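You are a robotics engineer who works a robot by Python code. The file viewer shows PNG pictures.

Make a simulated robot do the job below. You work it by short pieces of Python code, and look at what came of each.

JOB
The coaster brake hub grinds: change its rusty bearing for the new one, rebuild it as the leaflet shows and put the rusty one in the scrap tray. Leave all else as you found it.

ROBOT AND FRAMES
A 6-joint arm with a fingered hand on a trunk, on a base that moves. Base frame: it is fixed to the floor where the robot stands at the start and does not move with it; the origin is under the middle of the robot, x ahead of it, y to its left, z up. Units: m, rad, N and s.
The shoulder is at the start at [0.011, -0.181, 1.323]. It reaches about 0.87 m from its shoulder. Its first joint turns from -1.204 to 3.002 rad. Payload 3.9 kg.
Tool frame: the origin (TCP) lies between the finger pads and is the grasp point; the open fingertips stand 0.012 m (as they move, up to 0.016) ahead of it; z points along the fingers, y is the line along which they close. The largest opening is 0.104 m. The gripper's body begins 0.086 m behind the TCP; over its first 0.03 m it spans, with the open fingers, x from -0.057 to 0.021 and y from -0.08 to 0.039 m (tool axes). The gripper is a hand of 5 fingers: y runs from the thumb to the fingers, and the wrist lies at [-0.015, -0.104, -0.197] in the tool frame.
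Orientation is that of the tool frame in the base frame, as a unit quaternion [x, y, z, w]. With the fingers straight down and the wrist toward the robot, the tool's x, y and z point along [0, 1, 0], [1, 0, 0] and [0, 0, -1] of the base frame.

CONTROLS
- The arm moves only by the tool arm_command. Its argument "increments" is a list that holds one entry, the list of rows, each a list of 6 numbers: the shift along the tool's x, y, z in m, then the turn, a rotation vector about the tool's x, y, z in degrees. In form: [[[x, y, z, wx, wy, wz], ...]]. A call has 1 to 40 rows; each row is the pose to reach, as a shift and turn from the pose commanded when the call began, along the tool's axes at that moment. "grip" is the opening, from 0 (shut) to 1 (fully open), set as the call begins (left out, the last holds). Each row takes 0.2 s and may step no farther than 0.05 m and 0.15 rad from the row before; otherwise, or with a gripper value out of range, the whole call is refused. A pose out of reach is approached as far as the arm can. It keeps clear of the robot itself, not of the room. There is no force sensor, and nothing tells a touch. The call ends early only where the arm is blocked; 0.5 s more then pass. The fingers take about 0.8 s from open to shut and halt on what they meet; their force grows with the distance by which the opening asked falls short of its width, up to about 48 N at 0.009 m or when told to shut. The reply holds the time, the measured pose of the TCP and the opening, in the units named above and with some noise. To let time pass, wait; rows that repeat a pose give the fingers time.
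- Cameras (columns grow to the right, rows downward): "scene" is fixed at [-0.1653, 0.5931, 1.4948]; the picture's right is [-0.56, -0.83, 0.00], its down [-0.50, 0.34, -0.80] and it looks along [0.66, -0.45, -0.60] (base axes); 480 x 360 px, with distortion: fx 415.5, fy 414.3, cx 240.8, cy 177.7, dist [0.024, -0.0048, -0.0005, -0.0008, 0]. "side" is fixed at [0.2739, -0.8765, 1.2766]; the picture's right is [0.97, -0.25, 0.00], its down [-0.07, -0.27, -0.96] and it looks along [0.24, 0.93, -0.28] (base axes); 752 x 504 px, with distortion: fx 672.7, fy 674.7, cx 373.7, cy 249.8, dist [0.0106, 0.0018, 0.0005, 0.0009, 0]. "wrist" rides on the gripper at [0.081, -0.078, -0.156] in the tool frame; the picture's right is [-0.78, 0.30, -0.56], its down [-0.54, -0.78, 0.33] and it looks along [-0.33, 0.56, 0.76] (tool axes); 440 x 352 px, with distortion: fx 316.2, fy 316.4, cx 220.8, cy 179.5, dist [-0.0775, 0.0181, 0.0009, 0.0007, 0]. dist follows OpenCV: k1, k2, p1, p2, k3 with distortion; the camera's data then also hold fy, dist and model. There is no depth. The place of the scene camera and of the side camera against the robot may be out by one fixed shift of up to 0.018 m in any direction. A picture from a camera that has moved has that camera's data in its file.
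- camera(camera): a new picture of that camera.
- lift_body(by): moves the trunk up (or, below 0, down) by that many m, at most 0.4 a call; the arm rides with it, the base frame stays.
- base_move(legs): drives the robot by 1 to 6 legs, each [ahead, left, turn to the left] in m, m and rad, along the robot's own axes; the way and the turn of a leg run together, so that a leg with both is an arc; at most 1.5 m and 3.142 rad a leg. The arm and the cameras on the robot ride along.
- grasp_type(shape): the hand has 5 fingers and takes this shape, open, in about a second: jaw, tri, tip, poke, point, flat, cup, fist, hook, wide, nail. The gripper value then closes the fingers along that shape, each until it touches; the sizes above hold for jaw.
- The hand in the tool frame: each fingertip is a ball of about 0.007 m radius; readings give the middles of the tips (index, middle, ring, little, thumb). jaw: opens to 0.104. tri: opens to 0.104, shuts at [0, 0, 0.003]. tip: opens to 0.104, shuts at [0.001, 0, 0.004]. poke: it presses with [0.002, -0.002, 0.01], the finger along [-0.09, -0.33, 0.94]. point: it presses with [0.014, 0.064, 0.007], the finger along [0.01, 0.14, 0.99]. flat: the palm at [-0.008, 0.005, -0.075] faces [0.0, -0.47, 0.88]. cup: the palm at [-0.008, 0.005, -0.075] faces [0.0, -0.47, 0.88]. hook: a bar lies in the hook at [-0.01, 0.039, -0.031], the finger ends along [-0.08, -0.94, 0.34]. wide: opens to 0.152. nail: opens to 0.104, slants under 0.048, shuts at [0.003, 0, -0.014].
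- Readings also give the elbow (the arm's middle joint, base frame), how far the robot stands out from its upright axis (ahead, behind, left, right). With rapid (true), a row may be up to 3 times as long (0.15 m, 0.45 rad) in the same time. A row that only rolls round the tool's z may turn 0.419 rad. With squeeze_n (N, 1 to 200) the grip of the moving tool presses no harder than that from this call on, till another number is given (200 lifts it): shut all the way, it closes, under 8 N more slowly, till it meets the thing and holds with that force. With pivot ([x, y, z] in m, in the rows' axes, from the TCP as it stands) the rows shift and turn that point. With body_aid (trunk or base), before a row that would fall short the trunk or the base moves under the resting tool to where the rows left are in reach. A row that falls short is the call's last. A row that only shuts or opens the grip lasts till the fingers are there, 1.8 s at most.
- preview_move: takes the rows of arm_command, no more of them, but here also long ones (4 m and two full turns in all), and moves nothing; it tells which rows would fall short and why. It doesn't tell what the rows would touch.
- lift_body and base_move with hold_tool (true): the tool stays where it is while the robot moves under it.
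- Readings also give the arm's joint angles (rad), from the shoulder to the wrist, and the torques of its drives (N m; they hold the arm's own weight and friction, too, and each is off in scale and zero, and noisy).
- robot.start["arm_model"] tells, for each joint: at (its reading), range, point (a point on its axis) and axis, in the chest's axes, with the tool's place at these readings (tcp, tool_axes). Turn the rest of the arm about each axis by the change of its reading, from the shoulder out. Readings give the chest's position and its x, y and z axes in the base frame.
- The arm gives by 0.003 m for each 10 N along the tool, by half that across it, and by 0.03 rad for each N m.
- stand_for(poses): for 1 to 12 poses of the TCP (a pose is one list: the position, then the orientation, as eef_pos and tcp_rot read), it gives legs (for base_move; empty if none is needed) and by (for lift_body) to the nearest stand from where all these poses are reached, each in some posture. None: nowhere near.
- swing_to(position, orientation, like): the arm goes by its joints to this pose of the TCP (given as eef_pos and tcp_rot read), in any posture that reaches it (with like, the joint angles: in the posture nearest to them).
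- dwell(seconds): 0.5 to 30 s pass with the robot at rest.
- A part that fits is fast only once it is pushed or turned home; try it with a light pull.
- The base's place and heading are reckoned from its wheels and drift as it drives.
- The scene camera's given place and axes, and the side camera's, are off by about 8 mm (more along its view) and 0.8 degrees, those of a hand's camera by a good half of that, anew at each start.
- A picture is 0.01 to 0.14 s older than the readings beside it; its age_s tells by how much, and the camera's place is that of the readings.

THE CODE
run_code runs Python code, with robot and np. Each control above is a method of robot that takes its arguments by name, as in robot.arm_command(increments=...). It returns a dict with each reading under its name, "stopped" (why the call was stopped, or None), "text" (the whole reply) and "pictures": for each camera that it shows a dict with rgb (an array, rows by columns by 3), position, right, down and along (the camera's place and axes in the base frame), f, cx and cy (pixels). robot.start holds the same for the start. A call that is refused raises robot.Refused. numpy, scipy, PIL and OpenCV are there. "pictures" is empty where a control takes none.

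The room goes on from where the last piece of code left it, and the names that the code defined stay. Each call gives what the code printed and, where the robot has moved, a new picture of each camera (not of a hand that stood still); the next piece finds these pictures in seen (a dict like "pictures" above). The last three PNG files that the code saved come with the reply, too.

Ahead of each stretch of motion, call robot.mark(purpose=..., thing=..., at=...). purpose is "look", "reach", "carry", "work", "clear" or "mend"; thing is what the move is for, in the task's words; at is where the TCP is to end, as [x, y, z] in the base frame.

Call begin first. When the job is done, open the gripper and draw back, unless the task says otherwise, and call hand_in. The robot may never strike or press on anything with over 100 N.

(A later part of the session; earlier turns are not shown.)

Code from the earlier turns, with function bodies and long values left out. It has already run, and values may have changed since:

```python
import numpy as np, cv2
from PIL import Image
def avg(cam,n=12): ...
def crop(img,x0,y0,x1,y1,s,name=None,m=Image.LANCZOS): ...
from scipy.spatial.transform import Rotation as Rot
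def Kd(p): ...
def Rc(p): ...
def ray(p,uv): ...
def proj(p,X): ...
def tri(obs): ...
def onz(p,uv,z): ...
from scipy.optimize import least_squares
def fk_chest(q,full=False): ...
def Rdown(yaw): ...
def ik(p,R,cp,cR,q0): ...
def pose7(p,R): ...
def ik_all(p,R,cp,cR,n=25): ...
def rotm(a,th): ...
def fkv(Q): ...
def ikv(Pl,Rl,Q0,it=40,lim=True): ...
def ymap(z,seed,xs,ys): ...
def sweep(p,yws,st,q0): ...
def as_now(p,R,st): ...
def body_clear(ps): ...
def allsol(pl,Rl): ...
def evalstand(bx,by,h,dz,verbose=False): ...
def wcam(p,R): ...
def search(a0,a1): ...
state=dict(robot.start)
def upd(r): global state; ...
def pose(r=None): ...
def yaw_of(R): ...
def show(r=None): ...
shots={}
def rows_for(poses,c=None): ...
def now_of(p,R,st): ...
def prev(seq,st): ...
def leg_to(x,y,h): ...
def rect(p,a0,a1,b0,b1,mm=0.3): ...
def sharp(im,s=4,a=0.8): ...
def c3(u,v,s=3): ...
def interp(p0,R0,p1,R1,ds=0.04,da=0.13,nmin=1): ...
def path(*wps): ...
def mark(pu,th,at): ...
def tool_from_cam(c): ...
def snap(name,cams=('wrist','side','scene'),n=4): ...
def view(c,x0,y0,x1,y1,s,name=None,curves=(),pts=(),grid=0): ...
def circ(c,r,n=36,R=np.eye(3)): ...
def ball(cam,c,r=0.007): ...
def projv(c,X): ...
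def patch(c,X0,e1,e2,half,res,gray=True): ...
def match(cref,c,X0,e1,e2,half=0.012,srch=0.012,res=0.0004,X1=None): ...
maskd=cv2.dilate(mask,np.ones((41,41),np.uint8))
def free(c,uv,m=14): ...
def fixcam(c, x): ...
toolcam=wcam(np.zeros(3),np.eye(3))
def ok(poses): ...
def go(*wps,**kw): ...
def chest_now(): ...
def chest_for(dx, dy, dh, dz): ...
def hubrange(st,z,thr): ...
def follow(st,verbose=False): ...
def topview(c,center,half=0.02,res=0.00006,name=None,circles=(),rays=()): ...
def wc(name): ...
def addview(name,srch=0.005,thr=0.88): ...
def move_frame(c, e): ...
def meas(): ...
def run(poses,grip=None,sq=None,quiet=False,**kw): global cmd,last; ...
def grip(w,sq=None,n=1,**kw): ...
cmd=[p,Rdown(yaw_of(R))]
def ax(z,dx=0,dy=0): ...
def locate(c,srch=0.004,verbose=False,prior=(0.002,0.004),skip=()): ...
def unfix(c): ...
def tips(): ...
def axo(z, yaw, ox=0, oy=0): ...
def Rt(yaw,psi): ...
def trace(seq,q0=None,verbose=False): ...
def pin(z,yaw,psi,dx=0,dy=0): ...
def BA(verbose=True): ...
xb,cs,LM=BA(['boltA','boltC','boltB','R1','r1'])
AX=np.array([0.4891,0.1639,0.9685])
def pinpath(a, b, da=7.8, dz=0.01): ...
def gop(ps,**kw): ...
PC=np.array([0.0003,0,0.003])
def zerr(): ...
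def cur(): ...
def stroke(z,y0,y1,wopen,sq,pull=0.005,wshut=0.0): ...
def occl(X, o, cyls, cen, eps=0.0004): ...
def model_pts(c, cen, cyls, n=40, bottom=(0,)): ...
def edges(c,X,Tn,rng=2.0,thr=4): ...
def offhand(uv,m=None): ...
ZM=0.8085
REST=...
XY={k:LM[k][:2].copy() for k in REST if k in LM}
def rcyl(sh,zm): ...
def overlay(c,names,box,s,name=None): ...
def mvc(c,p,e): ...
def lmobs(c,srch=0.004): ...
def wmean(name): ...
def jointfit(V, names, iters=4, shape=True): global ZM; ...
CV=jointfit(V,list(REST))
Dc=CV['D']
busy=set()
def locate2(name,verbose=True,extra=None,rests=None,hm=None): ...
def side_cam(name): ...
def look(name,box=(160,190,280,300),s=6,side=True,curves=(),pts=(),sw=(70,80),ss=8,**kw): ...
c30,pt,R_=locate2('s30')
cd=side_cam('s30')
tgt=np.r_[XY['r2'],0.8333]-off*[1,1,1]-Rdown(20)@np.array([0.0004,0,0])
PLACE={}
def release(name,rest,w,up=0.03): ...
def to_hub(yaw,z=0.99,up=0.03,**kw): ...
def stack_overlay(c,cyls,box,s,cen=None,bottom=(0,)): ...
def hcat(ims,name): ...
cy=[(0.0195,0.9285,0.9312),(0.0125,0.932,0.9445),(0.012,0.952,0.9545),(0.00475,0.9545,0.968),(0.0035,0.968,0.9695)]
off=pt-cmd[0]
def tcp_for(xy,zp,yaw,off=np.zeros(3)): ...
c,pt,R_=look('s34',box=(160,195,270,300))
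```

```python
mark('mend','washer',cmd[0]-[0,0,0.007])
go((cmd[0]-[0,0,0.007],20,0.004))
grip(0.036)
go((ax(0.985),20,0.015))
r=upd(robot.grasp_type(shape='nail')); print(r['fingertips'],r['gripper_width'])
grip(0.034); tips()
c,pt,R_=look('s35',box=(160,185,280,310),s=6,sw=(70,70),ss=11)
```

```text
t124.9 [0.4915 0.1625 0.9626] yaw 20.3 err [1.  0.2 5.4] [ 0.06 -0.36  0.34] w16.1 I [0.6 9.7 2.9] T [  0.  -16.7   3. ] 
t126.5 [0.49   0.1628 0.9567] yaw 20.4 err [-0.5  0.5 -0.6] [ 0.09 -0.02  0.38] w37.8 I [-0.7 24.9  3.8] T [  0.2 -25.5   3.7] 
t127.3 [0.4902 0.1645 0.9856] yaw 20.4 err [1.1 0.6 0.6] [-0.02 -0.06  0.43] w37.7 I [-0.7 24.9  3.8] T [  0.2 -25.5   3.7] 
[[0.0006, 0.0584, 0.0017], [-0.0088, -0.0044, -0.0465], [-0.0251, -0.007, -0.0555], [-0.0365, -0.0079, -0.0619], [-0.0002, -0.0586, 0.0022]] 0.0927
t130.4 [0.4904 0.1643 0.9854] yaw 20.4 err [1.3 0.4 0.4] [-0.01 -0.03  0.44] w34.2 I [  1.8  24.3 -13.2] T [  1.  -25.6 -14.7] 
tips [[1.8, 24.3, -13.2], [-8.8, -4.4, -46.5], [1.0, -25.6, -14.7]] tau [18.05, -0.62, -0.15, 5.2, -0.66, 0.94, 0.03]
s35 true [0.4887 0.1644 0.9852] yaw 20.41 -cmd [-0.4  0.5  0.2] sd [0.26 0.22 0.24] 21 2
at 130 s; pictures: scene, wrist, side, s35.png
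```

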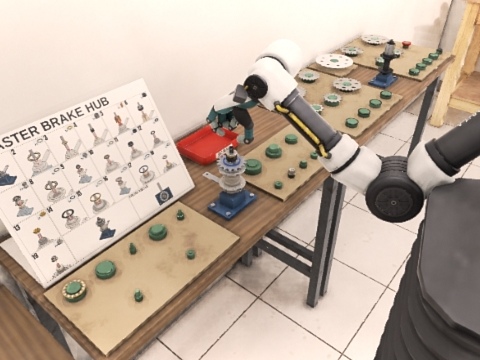

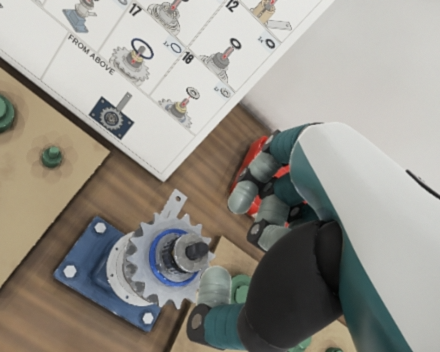

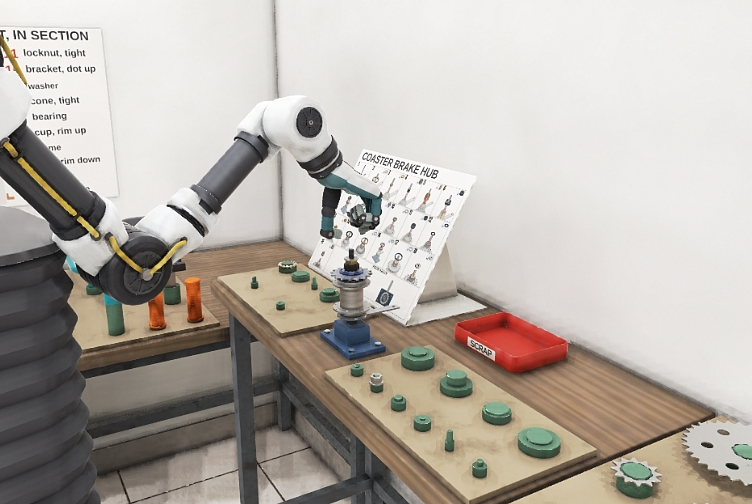

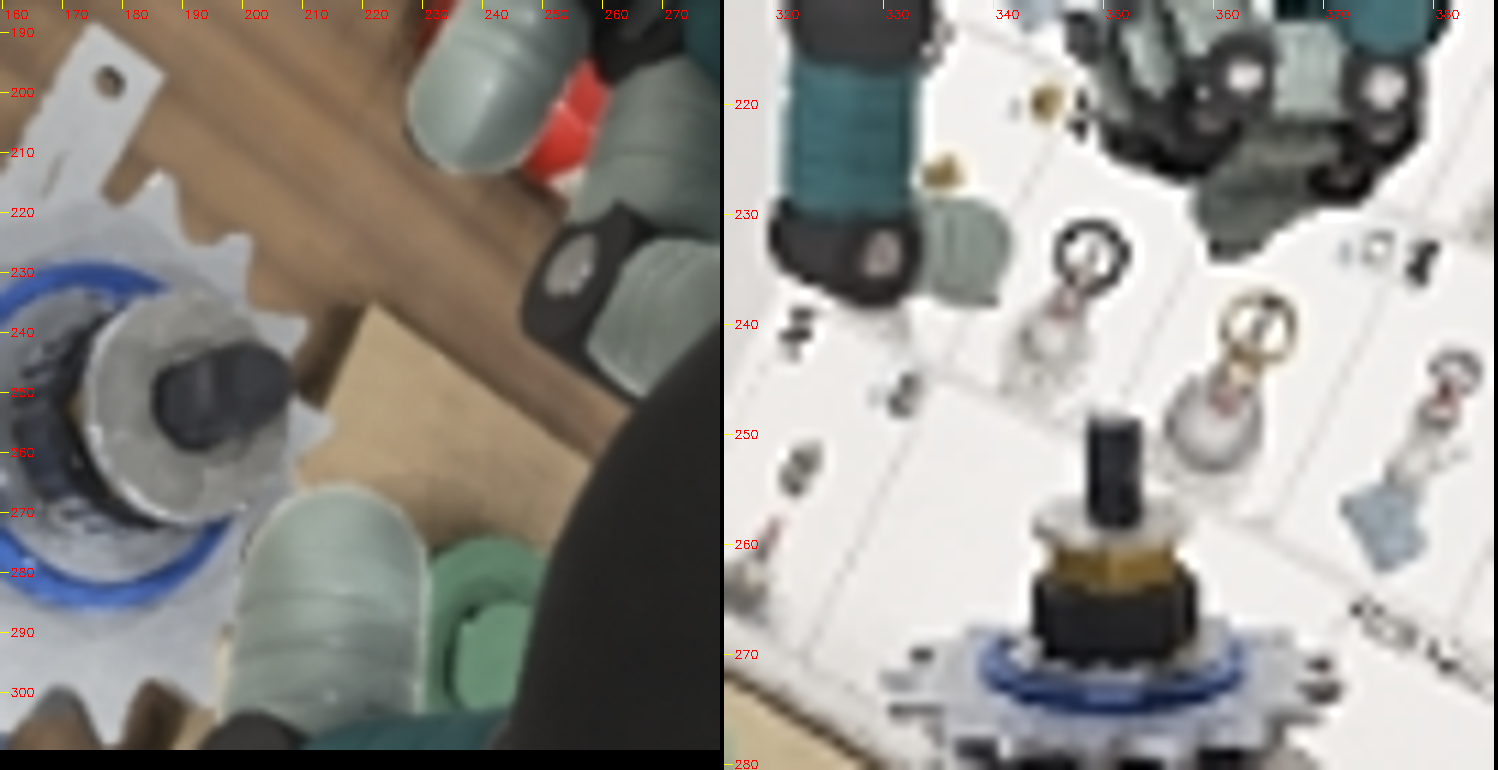

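```python
PN=np.array([0.0015,0,-0.014])
def tcp_n(xy,zp,yaw,off=np.zeros(3)): return np.r_[xy[:2],zp]-Rdown(yaw)@PN-off
off=pt-cmd[0]
mark('reach','washer',tcp_n(AX,0.9565,20))
go((tcp_n(AX,0.9565,20,off),20,0.012))
c,pt,R_=look('s36',box=(180,185,290,300),s=6,sw=(60,60),ss=11)
grip(0,5)
c,pt,R_=look('s37',box=(180,185,290,300),s=6,sw=(60,60),ss=11)
```

```text
t131.6 [0.4911 0.1633 0.9431] yaw 20.4 err [1.1 1.2 0.8] [-0.05  0.04  0.41] w34.3 I [  1.8  24.3 -13.2] T [  1.  -25.6 -14.7] 
s36 true [0.4904 0.163  0.9427] yaw 20.48 -cmd [0.4 1.  0.4] sd [0.23 0.25 0.29] 16 2
t132.9 [0.4916 0.1632 0.9436] yaw 20.3 err [1.6 1.2 1.3] [ 0.11 -0.07  0.32] w19.0 I [  3.2  16.  -14. ] T [  3.2 -17.5 -14.7] 
s37 true [0.4902 0.1628 0.9443] yaw 20.38 -cmd [0.2 0.8 2. ] sd [0.23 0.18 0.28] 16 2
at 133 s; pictures: scene, wrist, side, s36.png, s37.png
```

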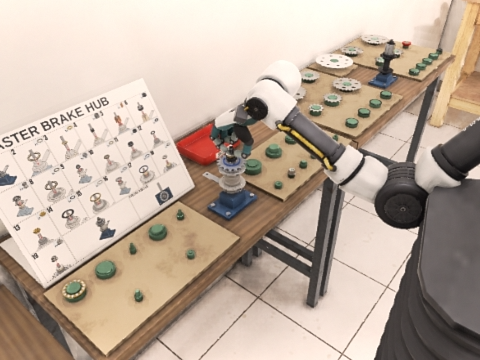

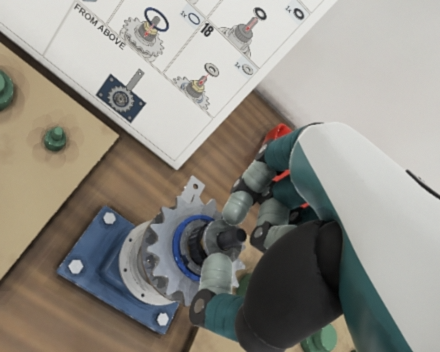

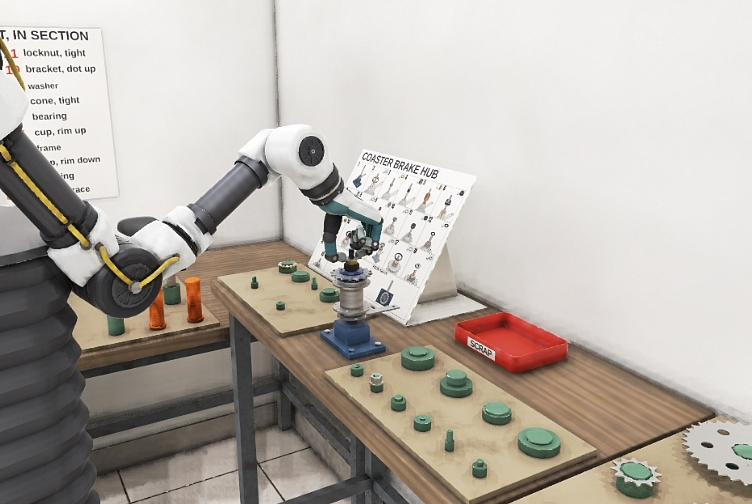

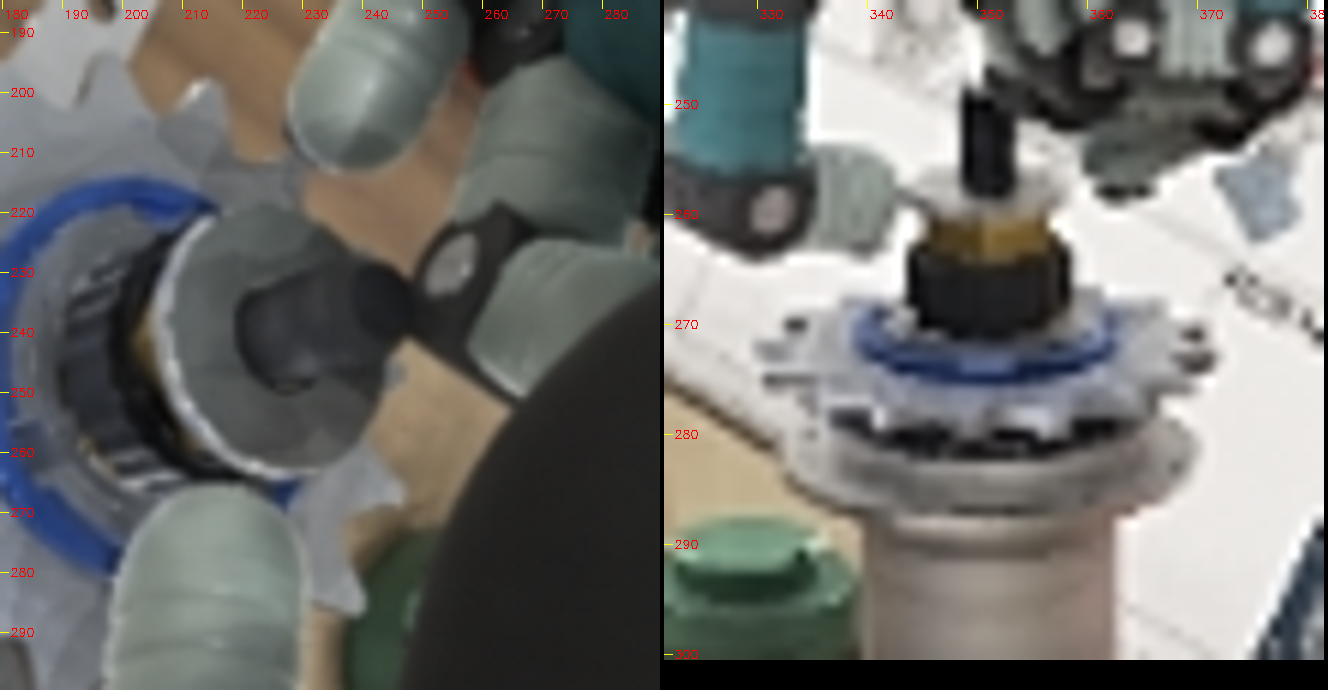

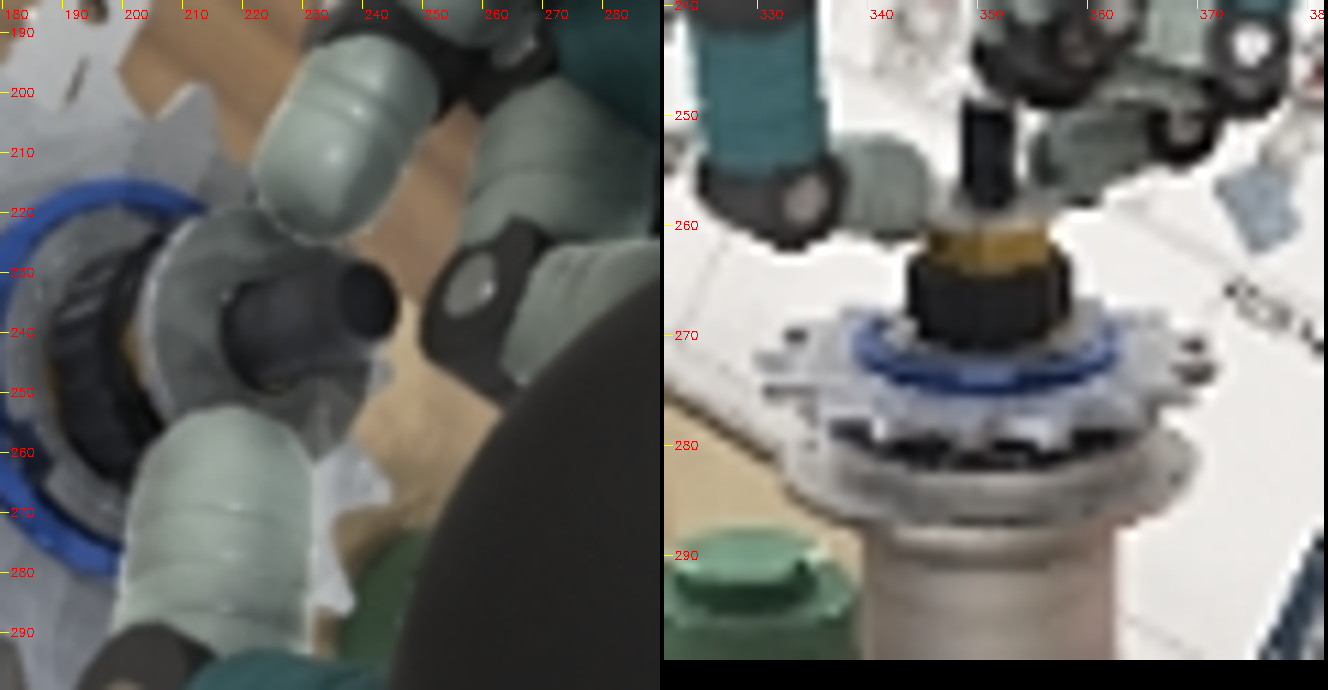

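```python
mark('carry','washer',np.r_[XY['r4'],0.812])
go((cmd[0]+[0,0,0.009],20,0.0045))
c,pt,R_=look('s38',box=(180,185,290,300),s=6,sw=(60,60),ss=11)
```

```text
t133.7 [0.489  0.1621 0.9513] yaw 20.3 err [-1.   0.1 -0. ] [-0.04  0.03  0.33] w17.4 I [  3.5  15.1 -13.3] T [  3.2 -17.5 -14.7] 
s38 true [0.4899 0.1629 0.951 ] yaw 20.38 -cmd [-0.1  0.9 -0.3] sd [0.21 0.19 0.24] 16 2
at 134 s; pictures: scene, wrist, side, s38.png
```

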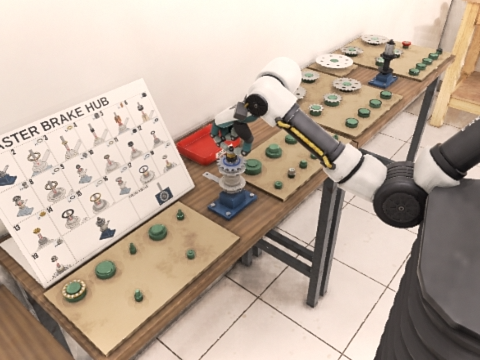

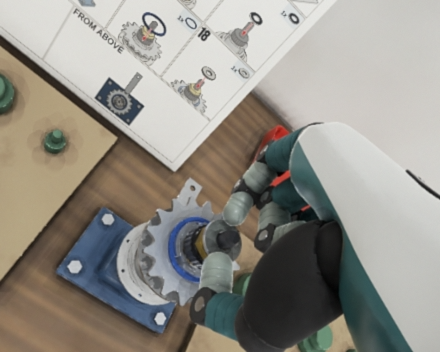

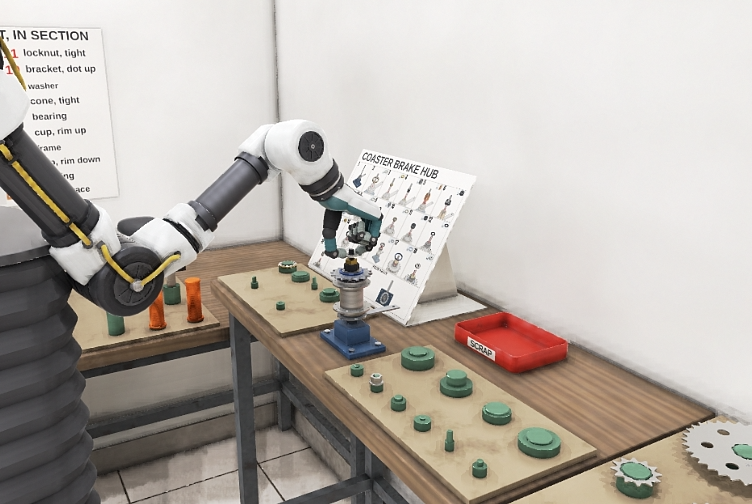

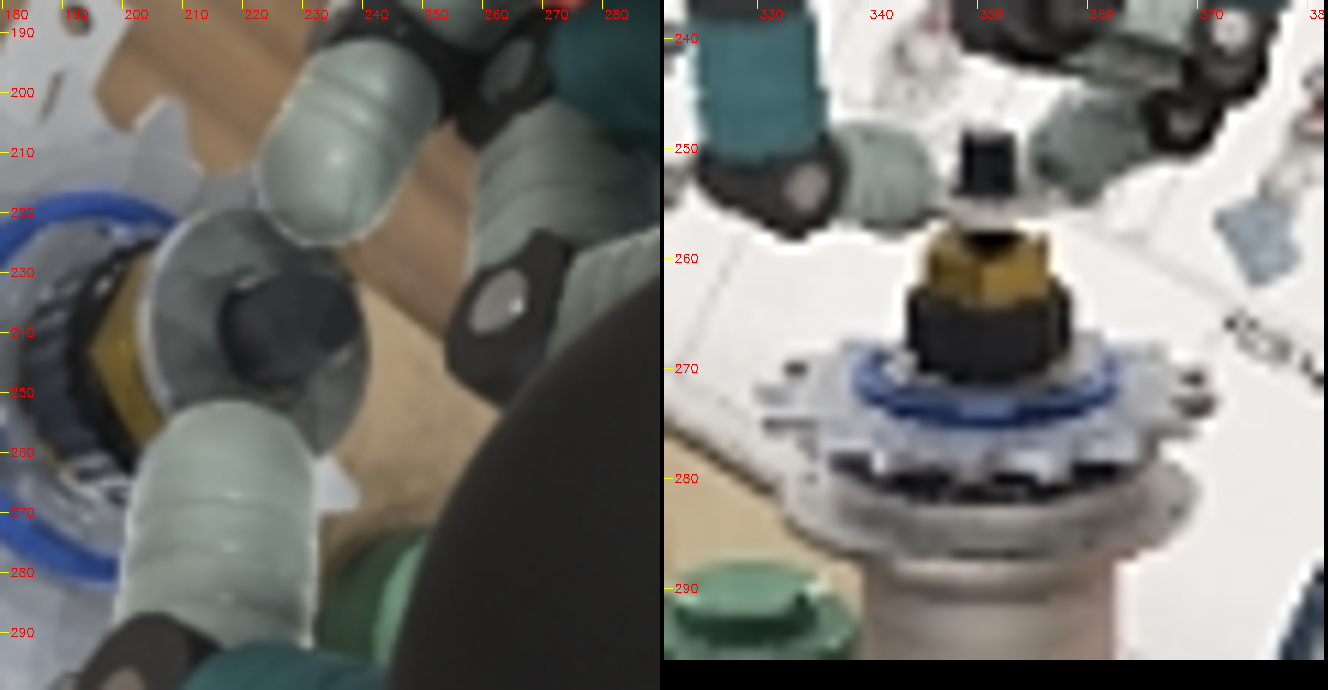

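```python
def fitcirc(c,cen,r,free_=(0,1),R=np.eye(3),keep=None,rng=3.0,n=72,thr=4):
    # fits a circle; params: dx,dy,dz,tilt_x,tilt_y,dr ; axes of R
    x=np.zeros(6); a=np.linspace(0,2*np.pi,n,endpoint=False); fr=list(free_); cen=np.array(cen,float)
    def mk(x):
        M=R@Rot.from_rotvec([x[3],x[4],0]).as_matrix(); return cen+R@x[:3]+(r+x[5])*np.c_[np.cos(a),np.sin(a),0*a]@M.T,np.c_[-np.sin(a),np.cos(a),0*a]@M.T
    for it in range(4):
        X,Tn=mk(x); u,nr,w=edges(c,X,Tn,rng if it<2 else 1.5,thr)
        if keep is not None: w=w*keep(projv(c,X),np.degrees(a))
        def f(y):
            z=x.copy(); z[fr]=y; return np.r_[((projv(c,mk(z)[0])-u)*nr).sum(1)*w/0.3,(z/[0.005,0.005,0.005,0.2,0.2,0.002])]
        s=least_squares(f,x[fr],loss='cauchy',x_scale=np.array([1e-3]*3+[.02,.02,1e-3])[fr]); x[fr]=s.x
    rs=s.fun[:n][w>0.2]
    return cen+R@x[:3],x,mk(x)[0],(round(float(w.sum()),1),round(float(np.sqrt((rs**2).mean())*.3),2) if len(rs) else None)
def tcam(name): c=fixcam(toolcam,xb[:6]); c['rgb']=shots[name]['wrist']['rgb']; return c
def arcs(*iv): return lambda uv,a: np.any([((a-lo)%360)<=(hi-lo) for lo,hi in iv],0)
def carry_to(xy,z,yaw,zc=None,**kw):
    p=cmd[0]; y=yaw_of(cmd[1]); v=np.array(xy)-p[:2]; L=np.linalg.norm(v); v/=L
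    return go((np.r_[p[:2]+v*min(0.075,L*0.6),p[2]+0.002],y+(yaw-y)*min(0.075/L,0.6),0.03,0.145),(np.r_[xy,z],yaw,0.04,0.145),**kw)
go((cmd[0]+[0,0,0.022],20,0.0075))
carry_to(tcp_n(XY['r4'],0,20)[:2],0.835,20)
c,pt,R_=look('s39',box=(160,195,270,300),s=6,sw=(60,70),ss=9)
out=[]
for k in('s37','s38','s39'):
    ce,x,X,q=fitcirc(tcam(k),[0.0013,0,-0.0102],0.012,(0,1),keep=arcs((110,250),(20,60))); print(k,ce*1e3,q); out.append(view(tcam(k),195,210,255,270,7,None,[(X[::2],(255,0,0))]))
hcat(out,'a.png')
```

```text
t134.7 [0.4902 0.1606 0.9734] yaw 20.3 err [ 0.2 -1.4  0.1] [-0.09  0.02  0.35] w17.5 I [  3.5  15.1 -13.3] T [  3.2 -17.5 -14.7] 
t137.9 [ 0.5158 -0.1371  0.8329] yaw 20.4 err [ 1.5 -0.3 -2.1] [0.09 0.05 0.36] w18.1 I [  3.7  14.4 -13.7] T [  1.2 -18.  -13.9] 
s39 true [ 0.5162 -0.1361  0.8347] yaw 20.50 -cmd [ 1.9  0.6 -0.3] sd [0.23 0.08 0.45] 0 4
s37 [  1.4744  -1.0922 -10.2   ] (24.3, 0.49)
s38 [  1.6631  -1.0366 -10.2   ] (33.1, 0.26)
s39 [  0.9676  -1.0504 -10.2   ] (17.2, 0.3)
at 138 s; pictures: scene, wrist, side, s39.png, a.png
```

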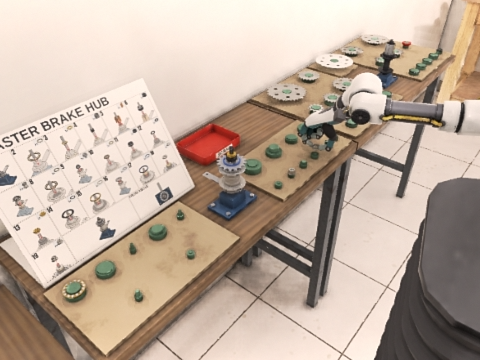

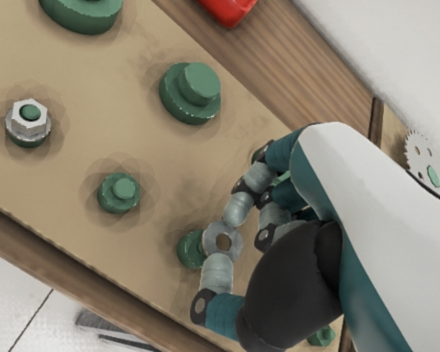

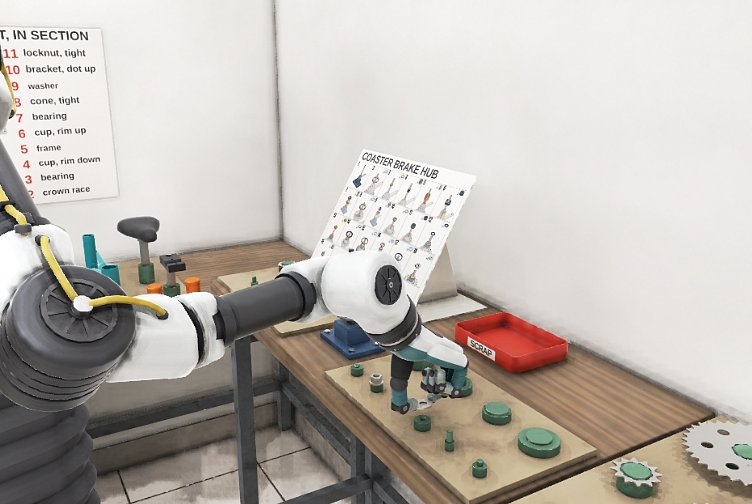

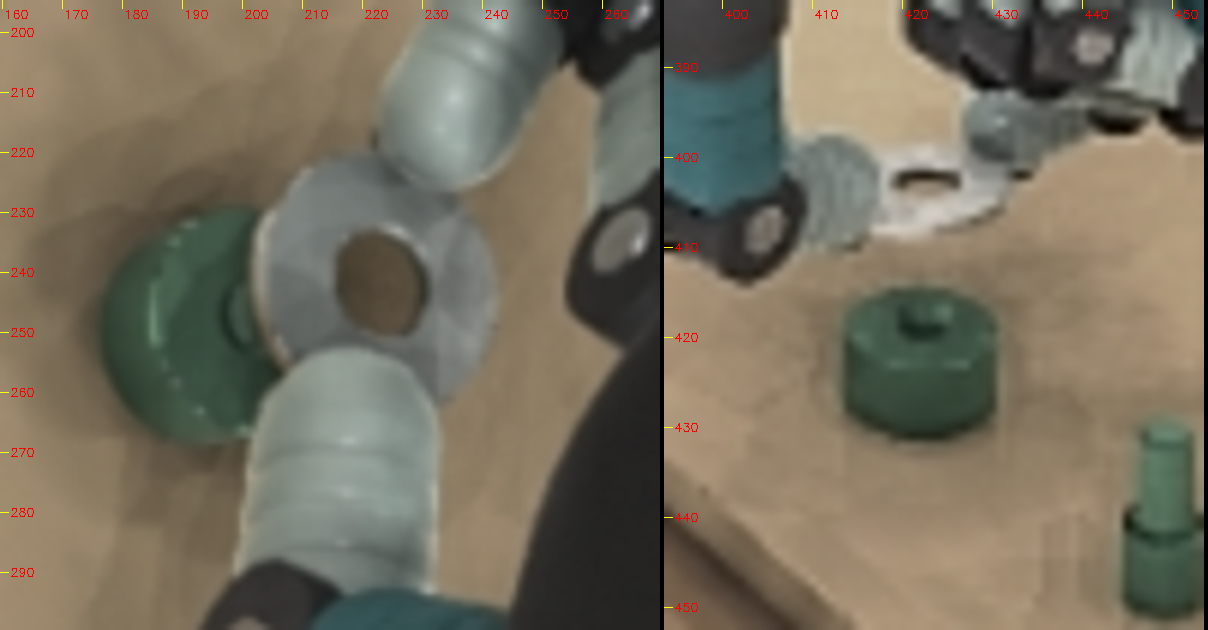

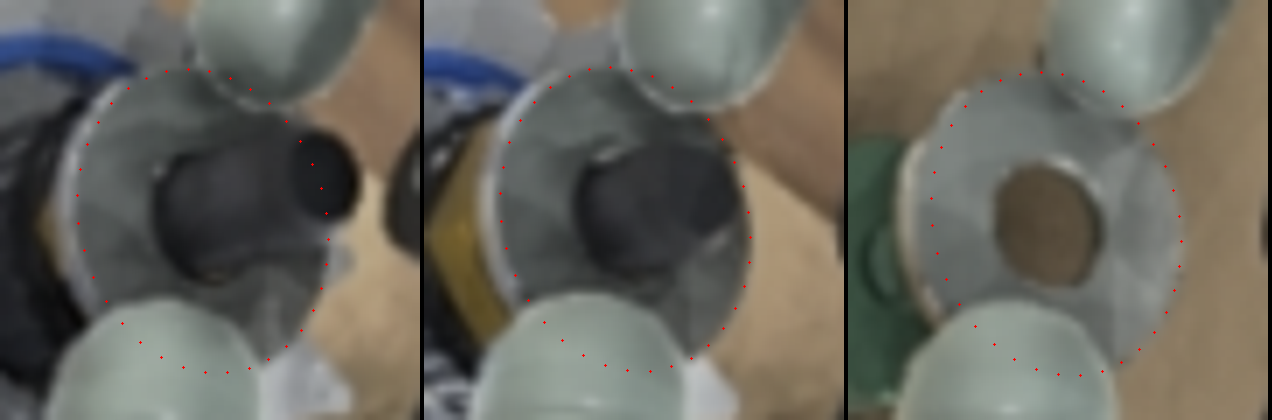

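```python
def put_target(xy,z,yaw,inh,off): return np.r_[xy[:2],z]-Rdown(yaw)@np.array([inh[0],inh[1],0])-off
tgt=put_target(XY['r4'],0.8142,20,(0.0015,-0.0011),pt-cmd[0])
go((tgt+[0,0,0.006],20,0.012),(tgt,20,0.004))
c,pt,R_=look('s40',box=(180,195,270,290),s=5,sw=(60,50),ss=9)
release('washer','r4',0.034)
c,pt,R_=look('s41',box=(180,195,270,290),s=5,sw=(60,50),ss=9)
```

```text
t139.4 [ 0.5156 -0.1354  0.8136] yaw 20.4 err [ 2.1  1.6 -0.9] [ 0.04 -0.    0.43] w17.8 I [  3.7  14.4 -13.7] T [  2.4 -18.2 -15.2] 
s40 true [ 0.5163 -0.1358  0.8142] yaw 20.77 -cmd [ 2.9  1.2 -0.3] sd [0.24 0.09 0.44] 0 3
t140.7 [ 0.5155 -0.1355  0.814 ] yaw 20.4 err [ 2.   1.5 -0.5] [0.02 0.03 0.42] w33.8 I [  2.7  23.7 -12.9] T [  1.9 -25.2 -15.4] 
s41 true [ 0.516  -0.1359  0.8148] yaw 20.65 -cmd [2.5 1.1 0.3] sd [0.24 0.08 0.36] 0 3
at 141 s; pictures: scene, wrist, side, s40.png, s41.png
```

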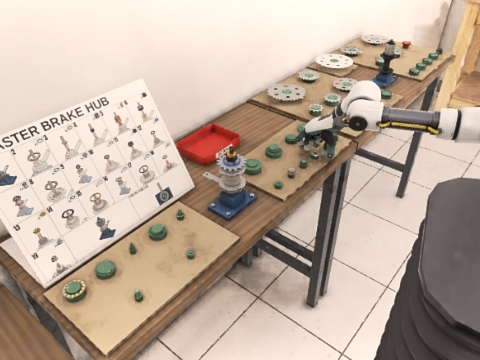

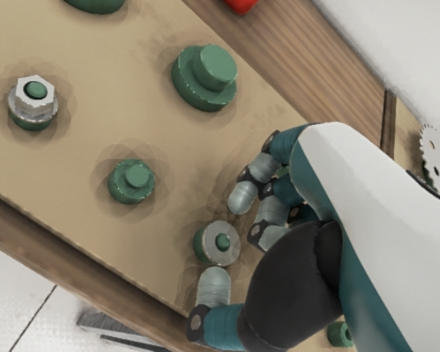

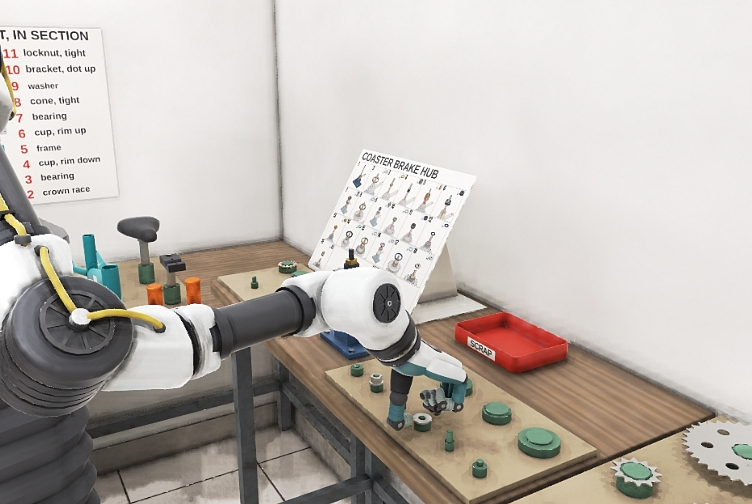

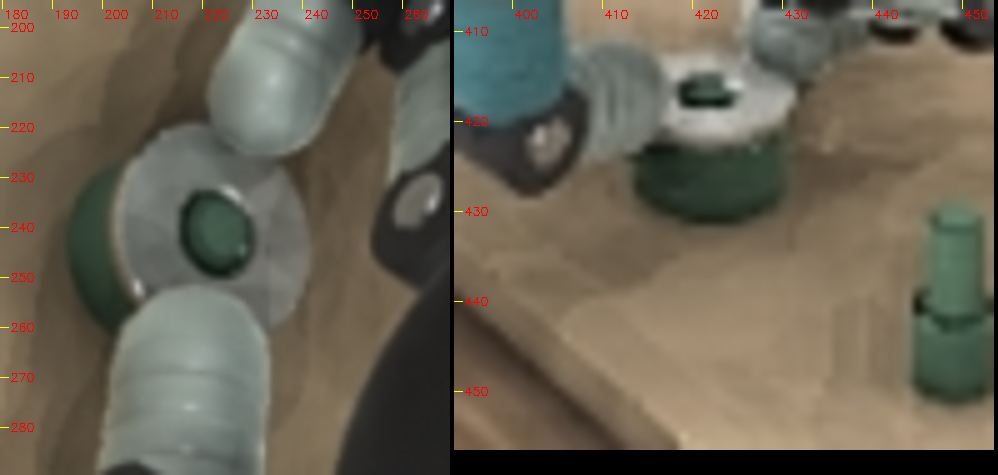

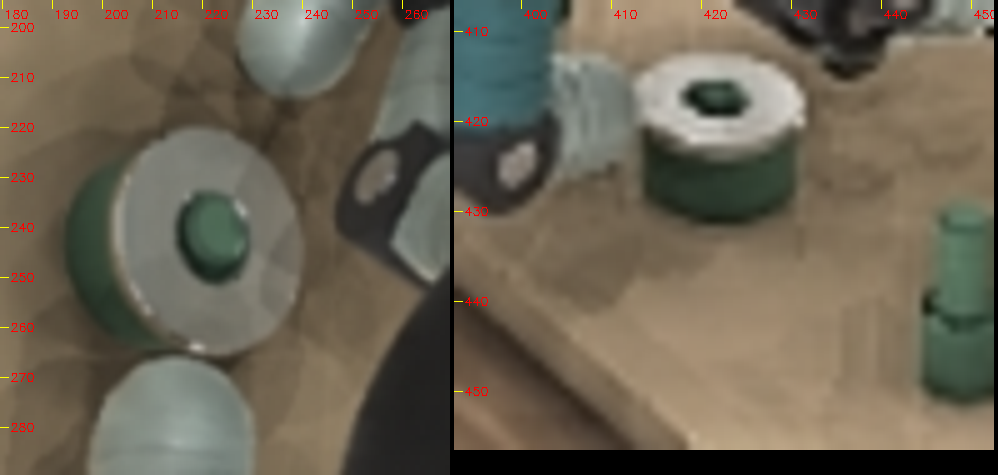

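```python
mark('reach','blue ring',ax(0.922))
to_hub(20,0.975,up=0.035,grip=0.047)
c,pt,R_=look('s42',box=(130,185,280,310),s=6,sw=(70,70),ss=10); tips()
CV['s42']=c; CV['s35']=locate2('s35',False)[0]; CV['s36']=locate2('s36',False)[0]
# plane sweep for the sprocket's top face, on its toothed band
def sweep_z(cams,z0,z1,r0,r1,az=None,step=0.00025,show=True):
    rr=np.arange(r0,r1,0.0003); aa=np.radians(np.arange(0,360,1.0) if az is None else np.arange(*az,1.0)); out=[]
    for z in np.arange(z0,z1,step):
        X=np.stack([AX[0]+rr[:,None]*np.cos(aa),AX[1]+rr[:,None]*np.sin(aa),z+0*rr[:,None]*aa],-1); G=[];M=[]
        for c in cams:
            uv=projv(c,X).astype(np.float32); im=cv2.remap(c['rgb'],uv[...,0],uv[...,1],cv2.INTER_CUBIC).astype(np.float32)
            g=(im[...,2]-im[...,0])/(im.sum(-1)+30); G.append(g-cv2.GaussianBlur(g,(0,0),8)); M.append(offhand(uv.reshape(-1,2),maskd).reshape(g.shape))
        s=[]
        for i in range(len(G)):
            for j in range(i):
                m=M[i]&M[j]
                if m.sum()>200: s.append(np.corrcoef(G[i][m],G[j][m])[0,1])
        out.append((z,np.mean(s)))
    o=np.array(out); return o[o[:,1].argmax()]
print(sweep_z([CV[k] for k in('s6','s29','s42','s9','s22')],0.92,0.935,0.027,0.037))
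cy=[(0.034,0.9255,0.928),(0.0197,0.928,0.9312)]
hcat([stack_overlay(CV['s42'],cy,(135,205,215,305),7,bottom=(0,1)),stack_overlay(side_cam('s42'),cy,(326,255,378,295),14,bottom=(0,1))],'a.png')
```

```text
t144.1 [0.4894 0.1655 0.9746] yaw 20.4 err [ 0.3  1.6 -0.4] [-0.05  0.04  0.37] w47.3 I [  1.4  31.5 -14.1] T [  0.4 -30.7 -14.3] 
s42 true [0.4892 0.1654 0.975 ] yaw 20.38 -cmd [ 0.1  1.5 -0. ] sd [0.27 0.2  0.31] 18 2
tips [[1.4, 31.5, -14.1], [-9.0, -4.4, -47.1], [0.4, -30.7, -14.3]] tau [17.39, -1.12, -0.08, 5.42, -0.73, 0.89, 0.0]
[0.9287 0.4153]
at 144 s; pictures: scene, wrist, side, s42.png, a.png
```

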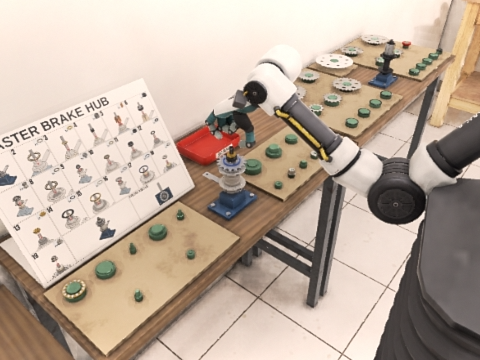

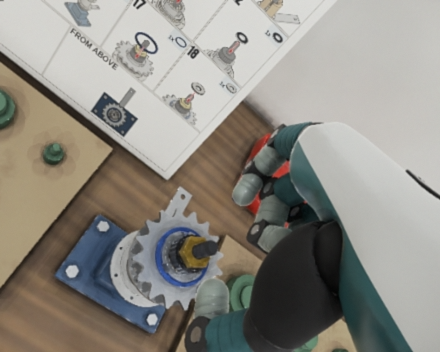

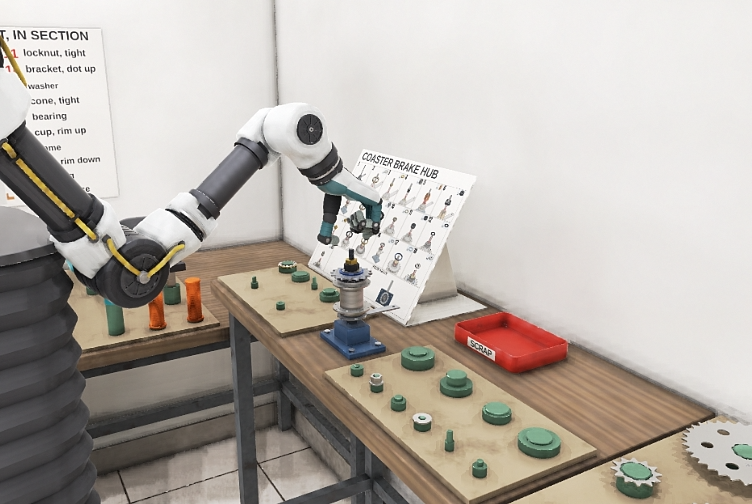

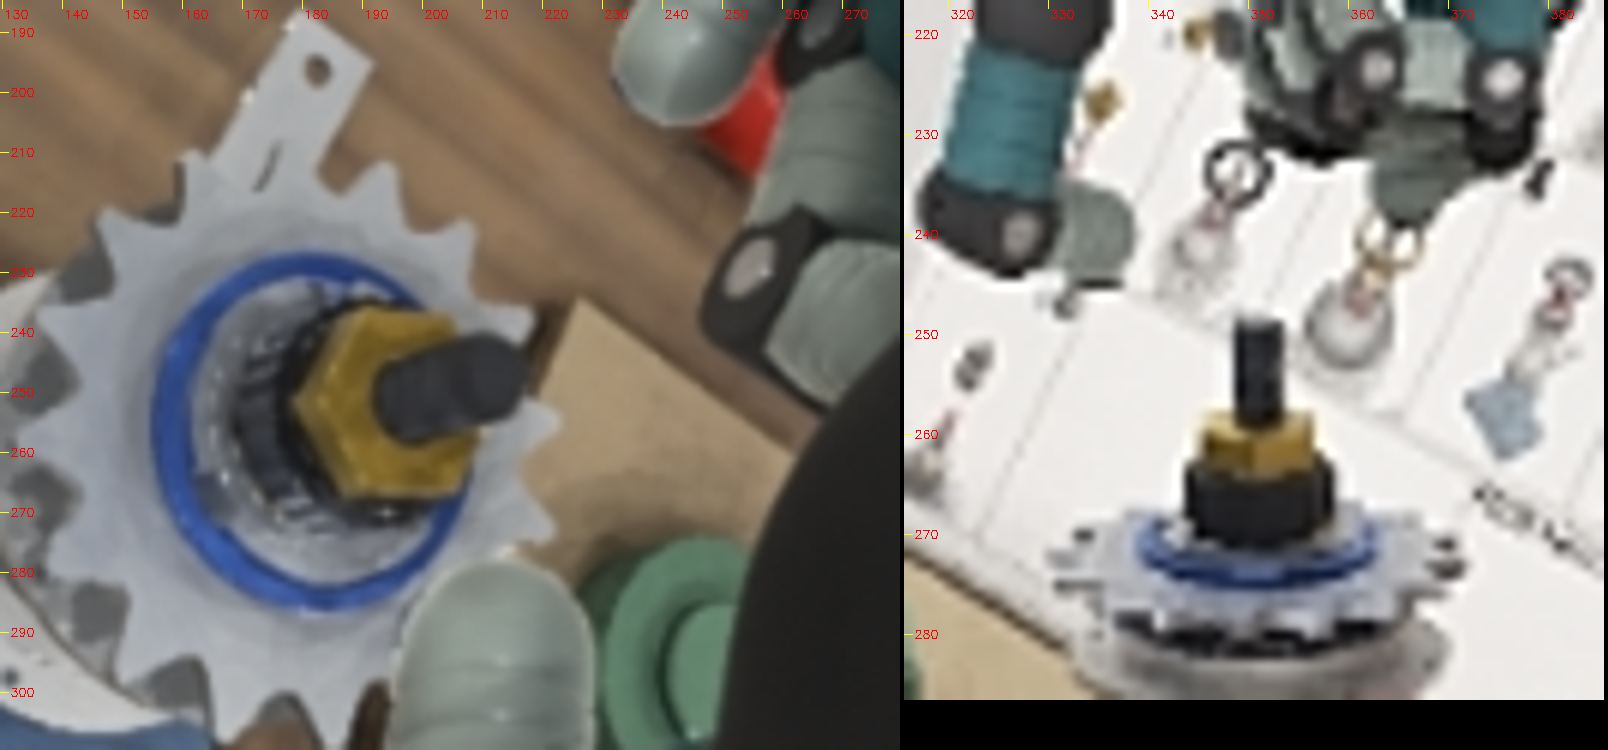

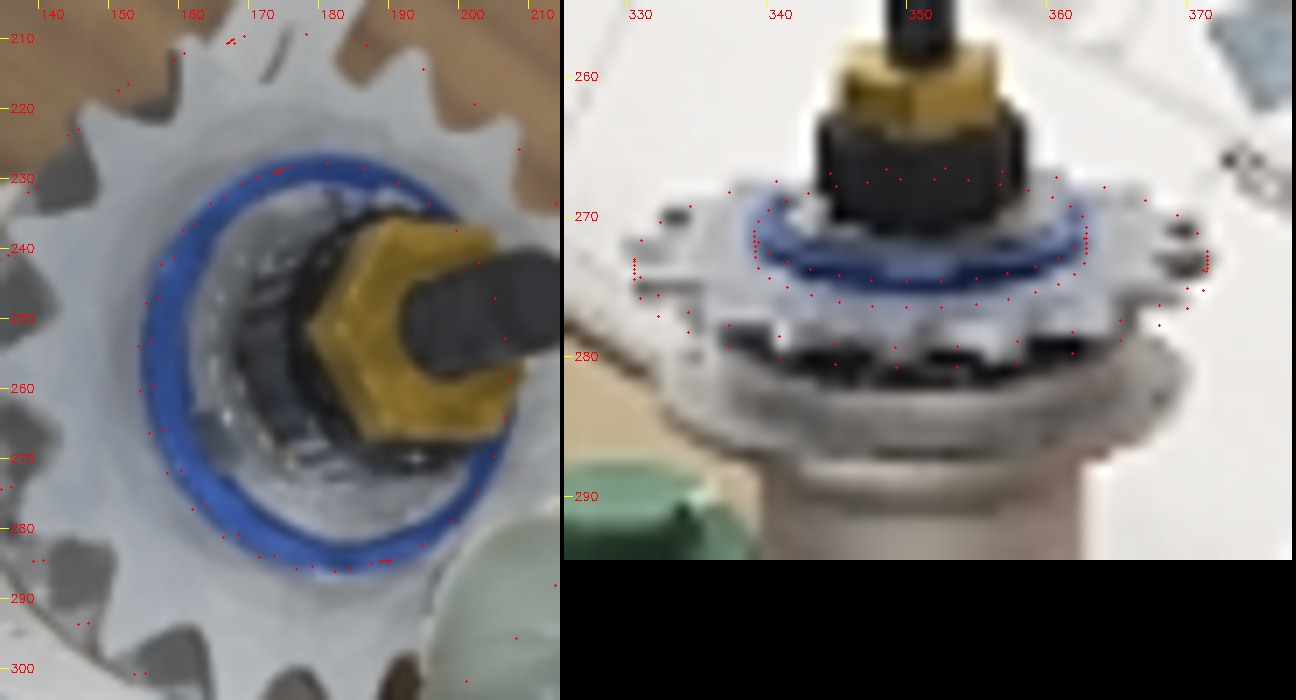

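```python
NP=np.array([0.0015,0,-0.0075])
def P_(xy,z,yaw,psi=0,point=NP,off=np.zeros(3)):
    R=Rt(yaw,psi); return np.r_[xy[:2],z]-R@np.array(point)-off,R
off=pt-cmd[0]; off[1]-=0.0004
go(P_(AX,0.945,20,6,off=off)+(0.015,),P_(AX,0.9287,20,6,off=off)+(0.006,))
c,pt,R_=look('s43',box=(170,175,290,300),s=5,sw=(80,60),ss=10)
grip(0,10)
c,pt,R_=look('s44',box=(170,175,290,300),s=5,sw=(80,60),ss=10)
```

```text
t145.8 [0.4903 0.1615 0.9243] yaw 20.0 err [ 1.1 -0.7  3.2] [ 0.04 -0.22  0.04] w47.3 I [  1.4  31.5 -14.1] T [  0.4 -30.7 -14.3] 
s43 true [0.4908 0.1609 0.9252] yaw 20.12 -cmd [ 1.6 -1.3  4.1] sd [0.19 0.16 0.29] 14 2
t147.2 [0.4898 0.162  0.9236] yaw 20.0 err [ 0.5 -0.2  2.5] [ 0.11 -0.11  0.04] w34.8 I [  1.8  24.  -14. ] T [  1.3 -25.3 -14.7] 
s44 true [0.49   0.1612 0.9242] yaw 20.07 -cmd [ 0.7 -1.   3.1] sd [0.24 0.17 0.26] 14 2
at 147 s; pictures: scene, wrist, side, s43.png, s44.png
```

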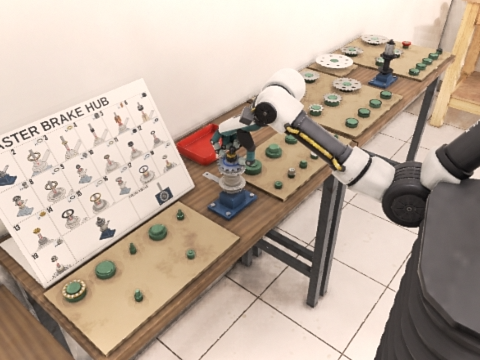

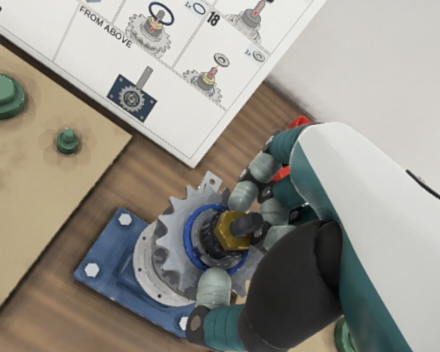

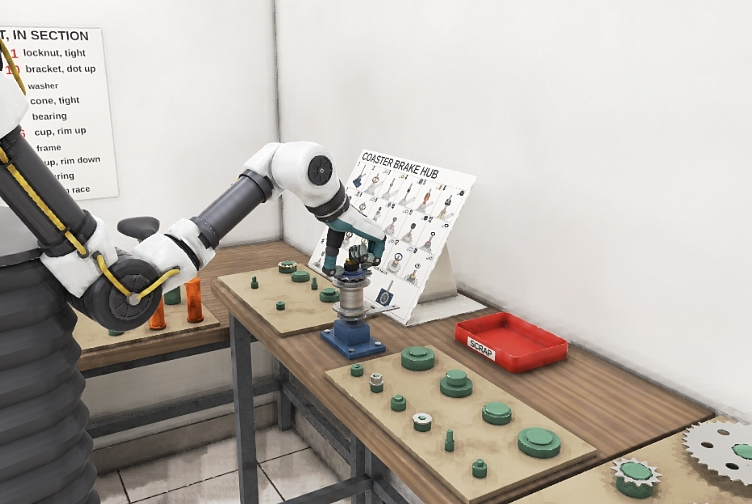

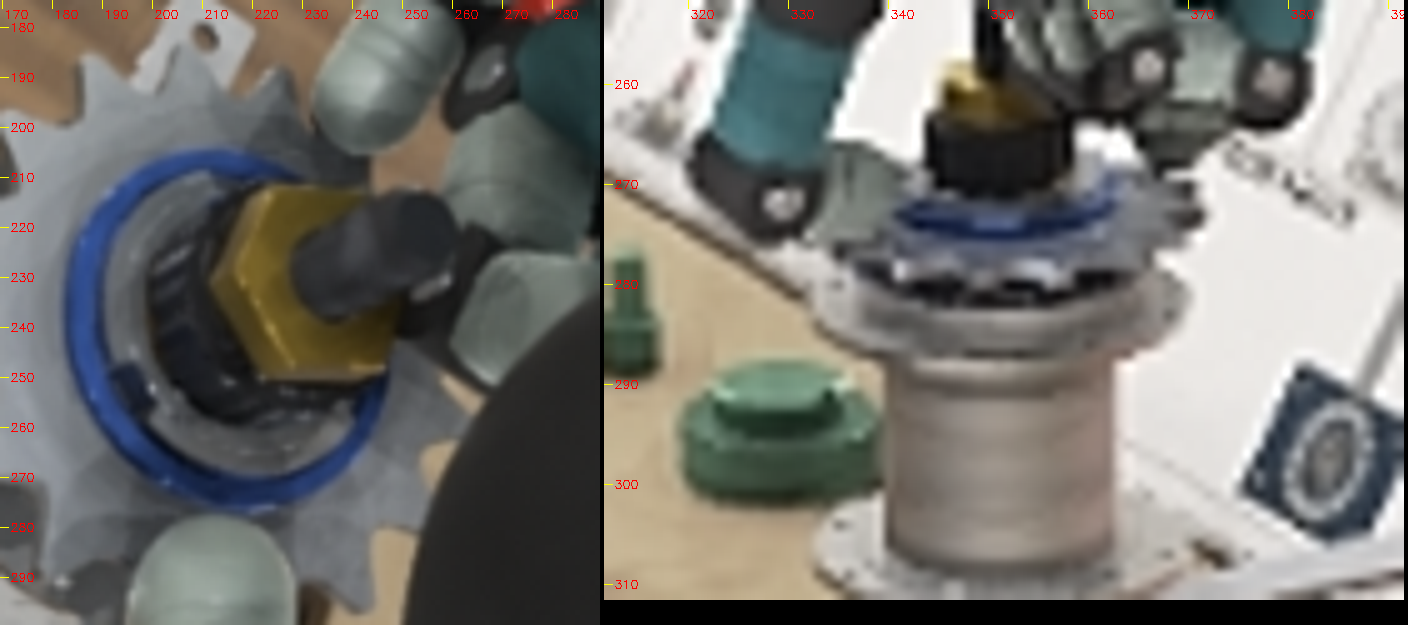

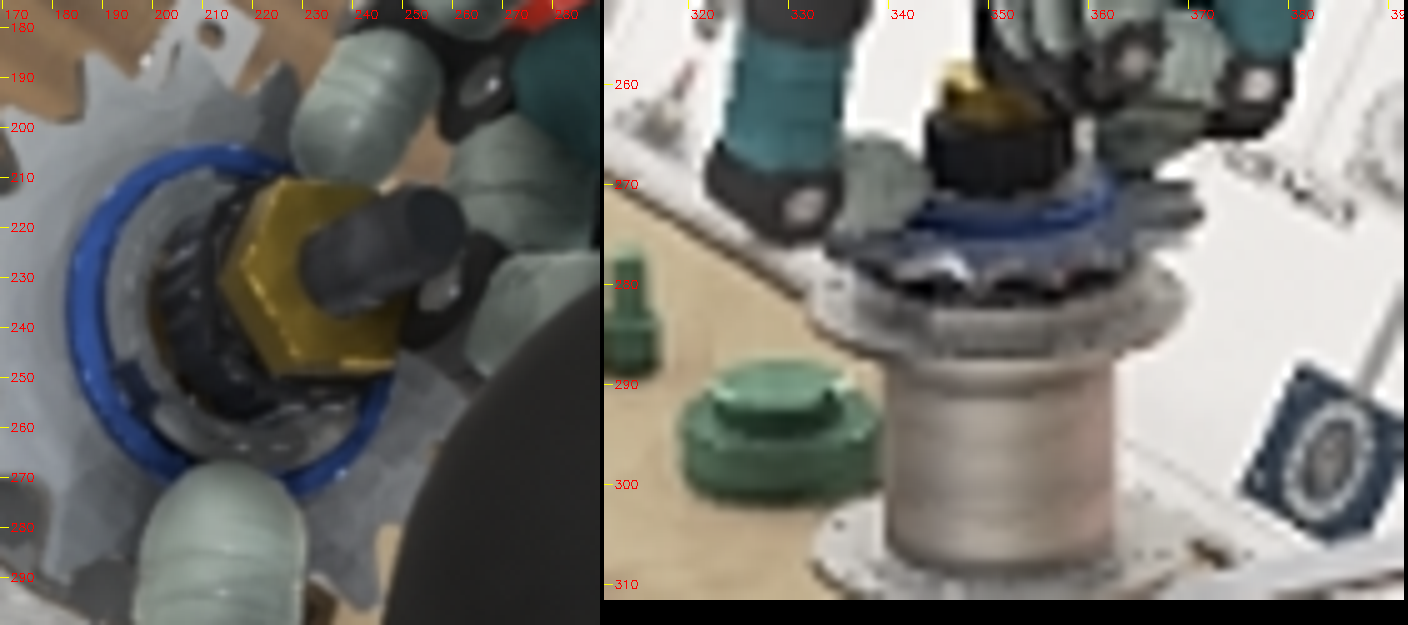

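```python
mark('work','blue ring',cmd[0]+[0,0,0.012])
go((cmd[0]+[0,0,0.011],cmd[1],0.003)); print(state['joint torques'])
c,pt,R_=look('s45',box=(170,175,290,300),s=5,sw=(80,60),ss=10)
```

```text
t148.5 [0.4892 0.1624 0.9326] yaw 20.2 err [-0.   0.3  0.5] [-0.07  0.09  0.19] w24.9 I [  3.   16.5 -15.3] T [  2.2 -19.8 -16.8] 
[15.95, -0.02, -0.03, 5.4, -0.45, 0.07, 0.01]
s45 true [0.4899 0.1635 0.9329] yaw 20.26 -cmd [0.6 1.3 0.8] sd [0.22 0.22 0.34] 16 2
at 149 s; pictures: scene, wrist, side, s45.png
```

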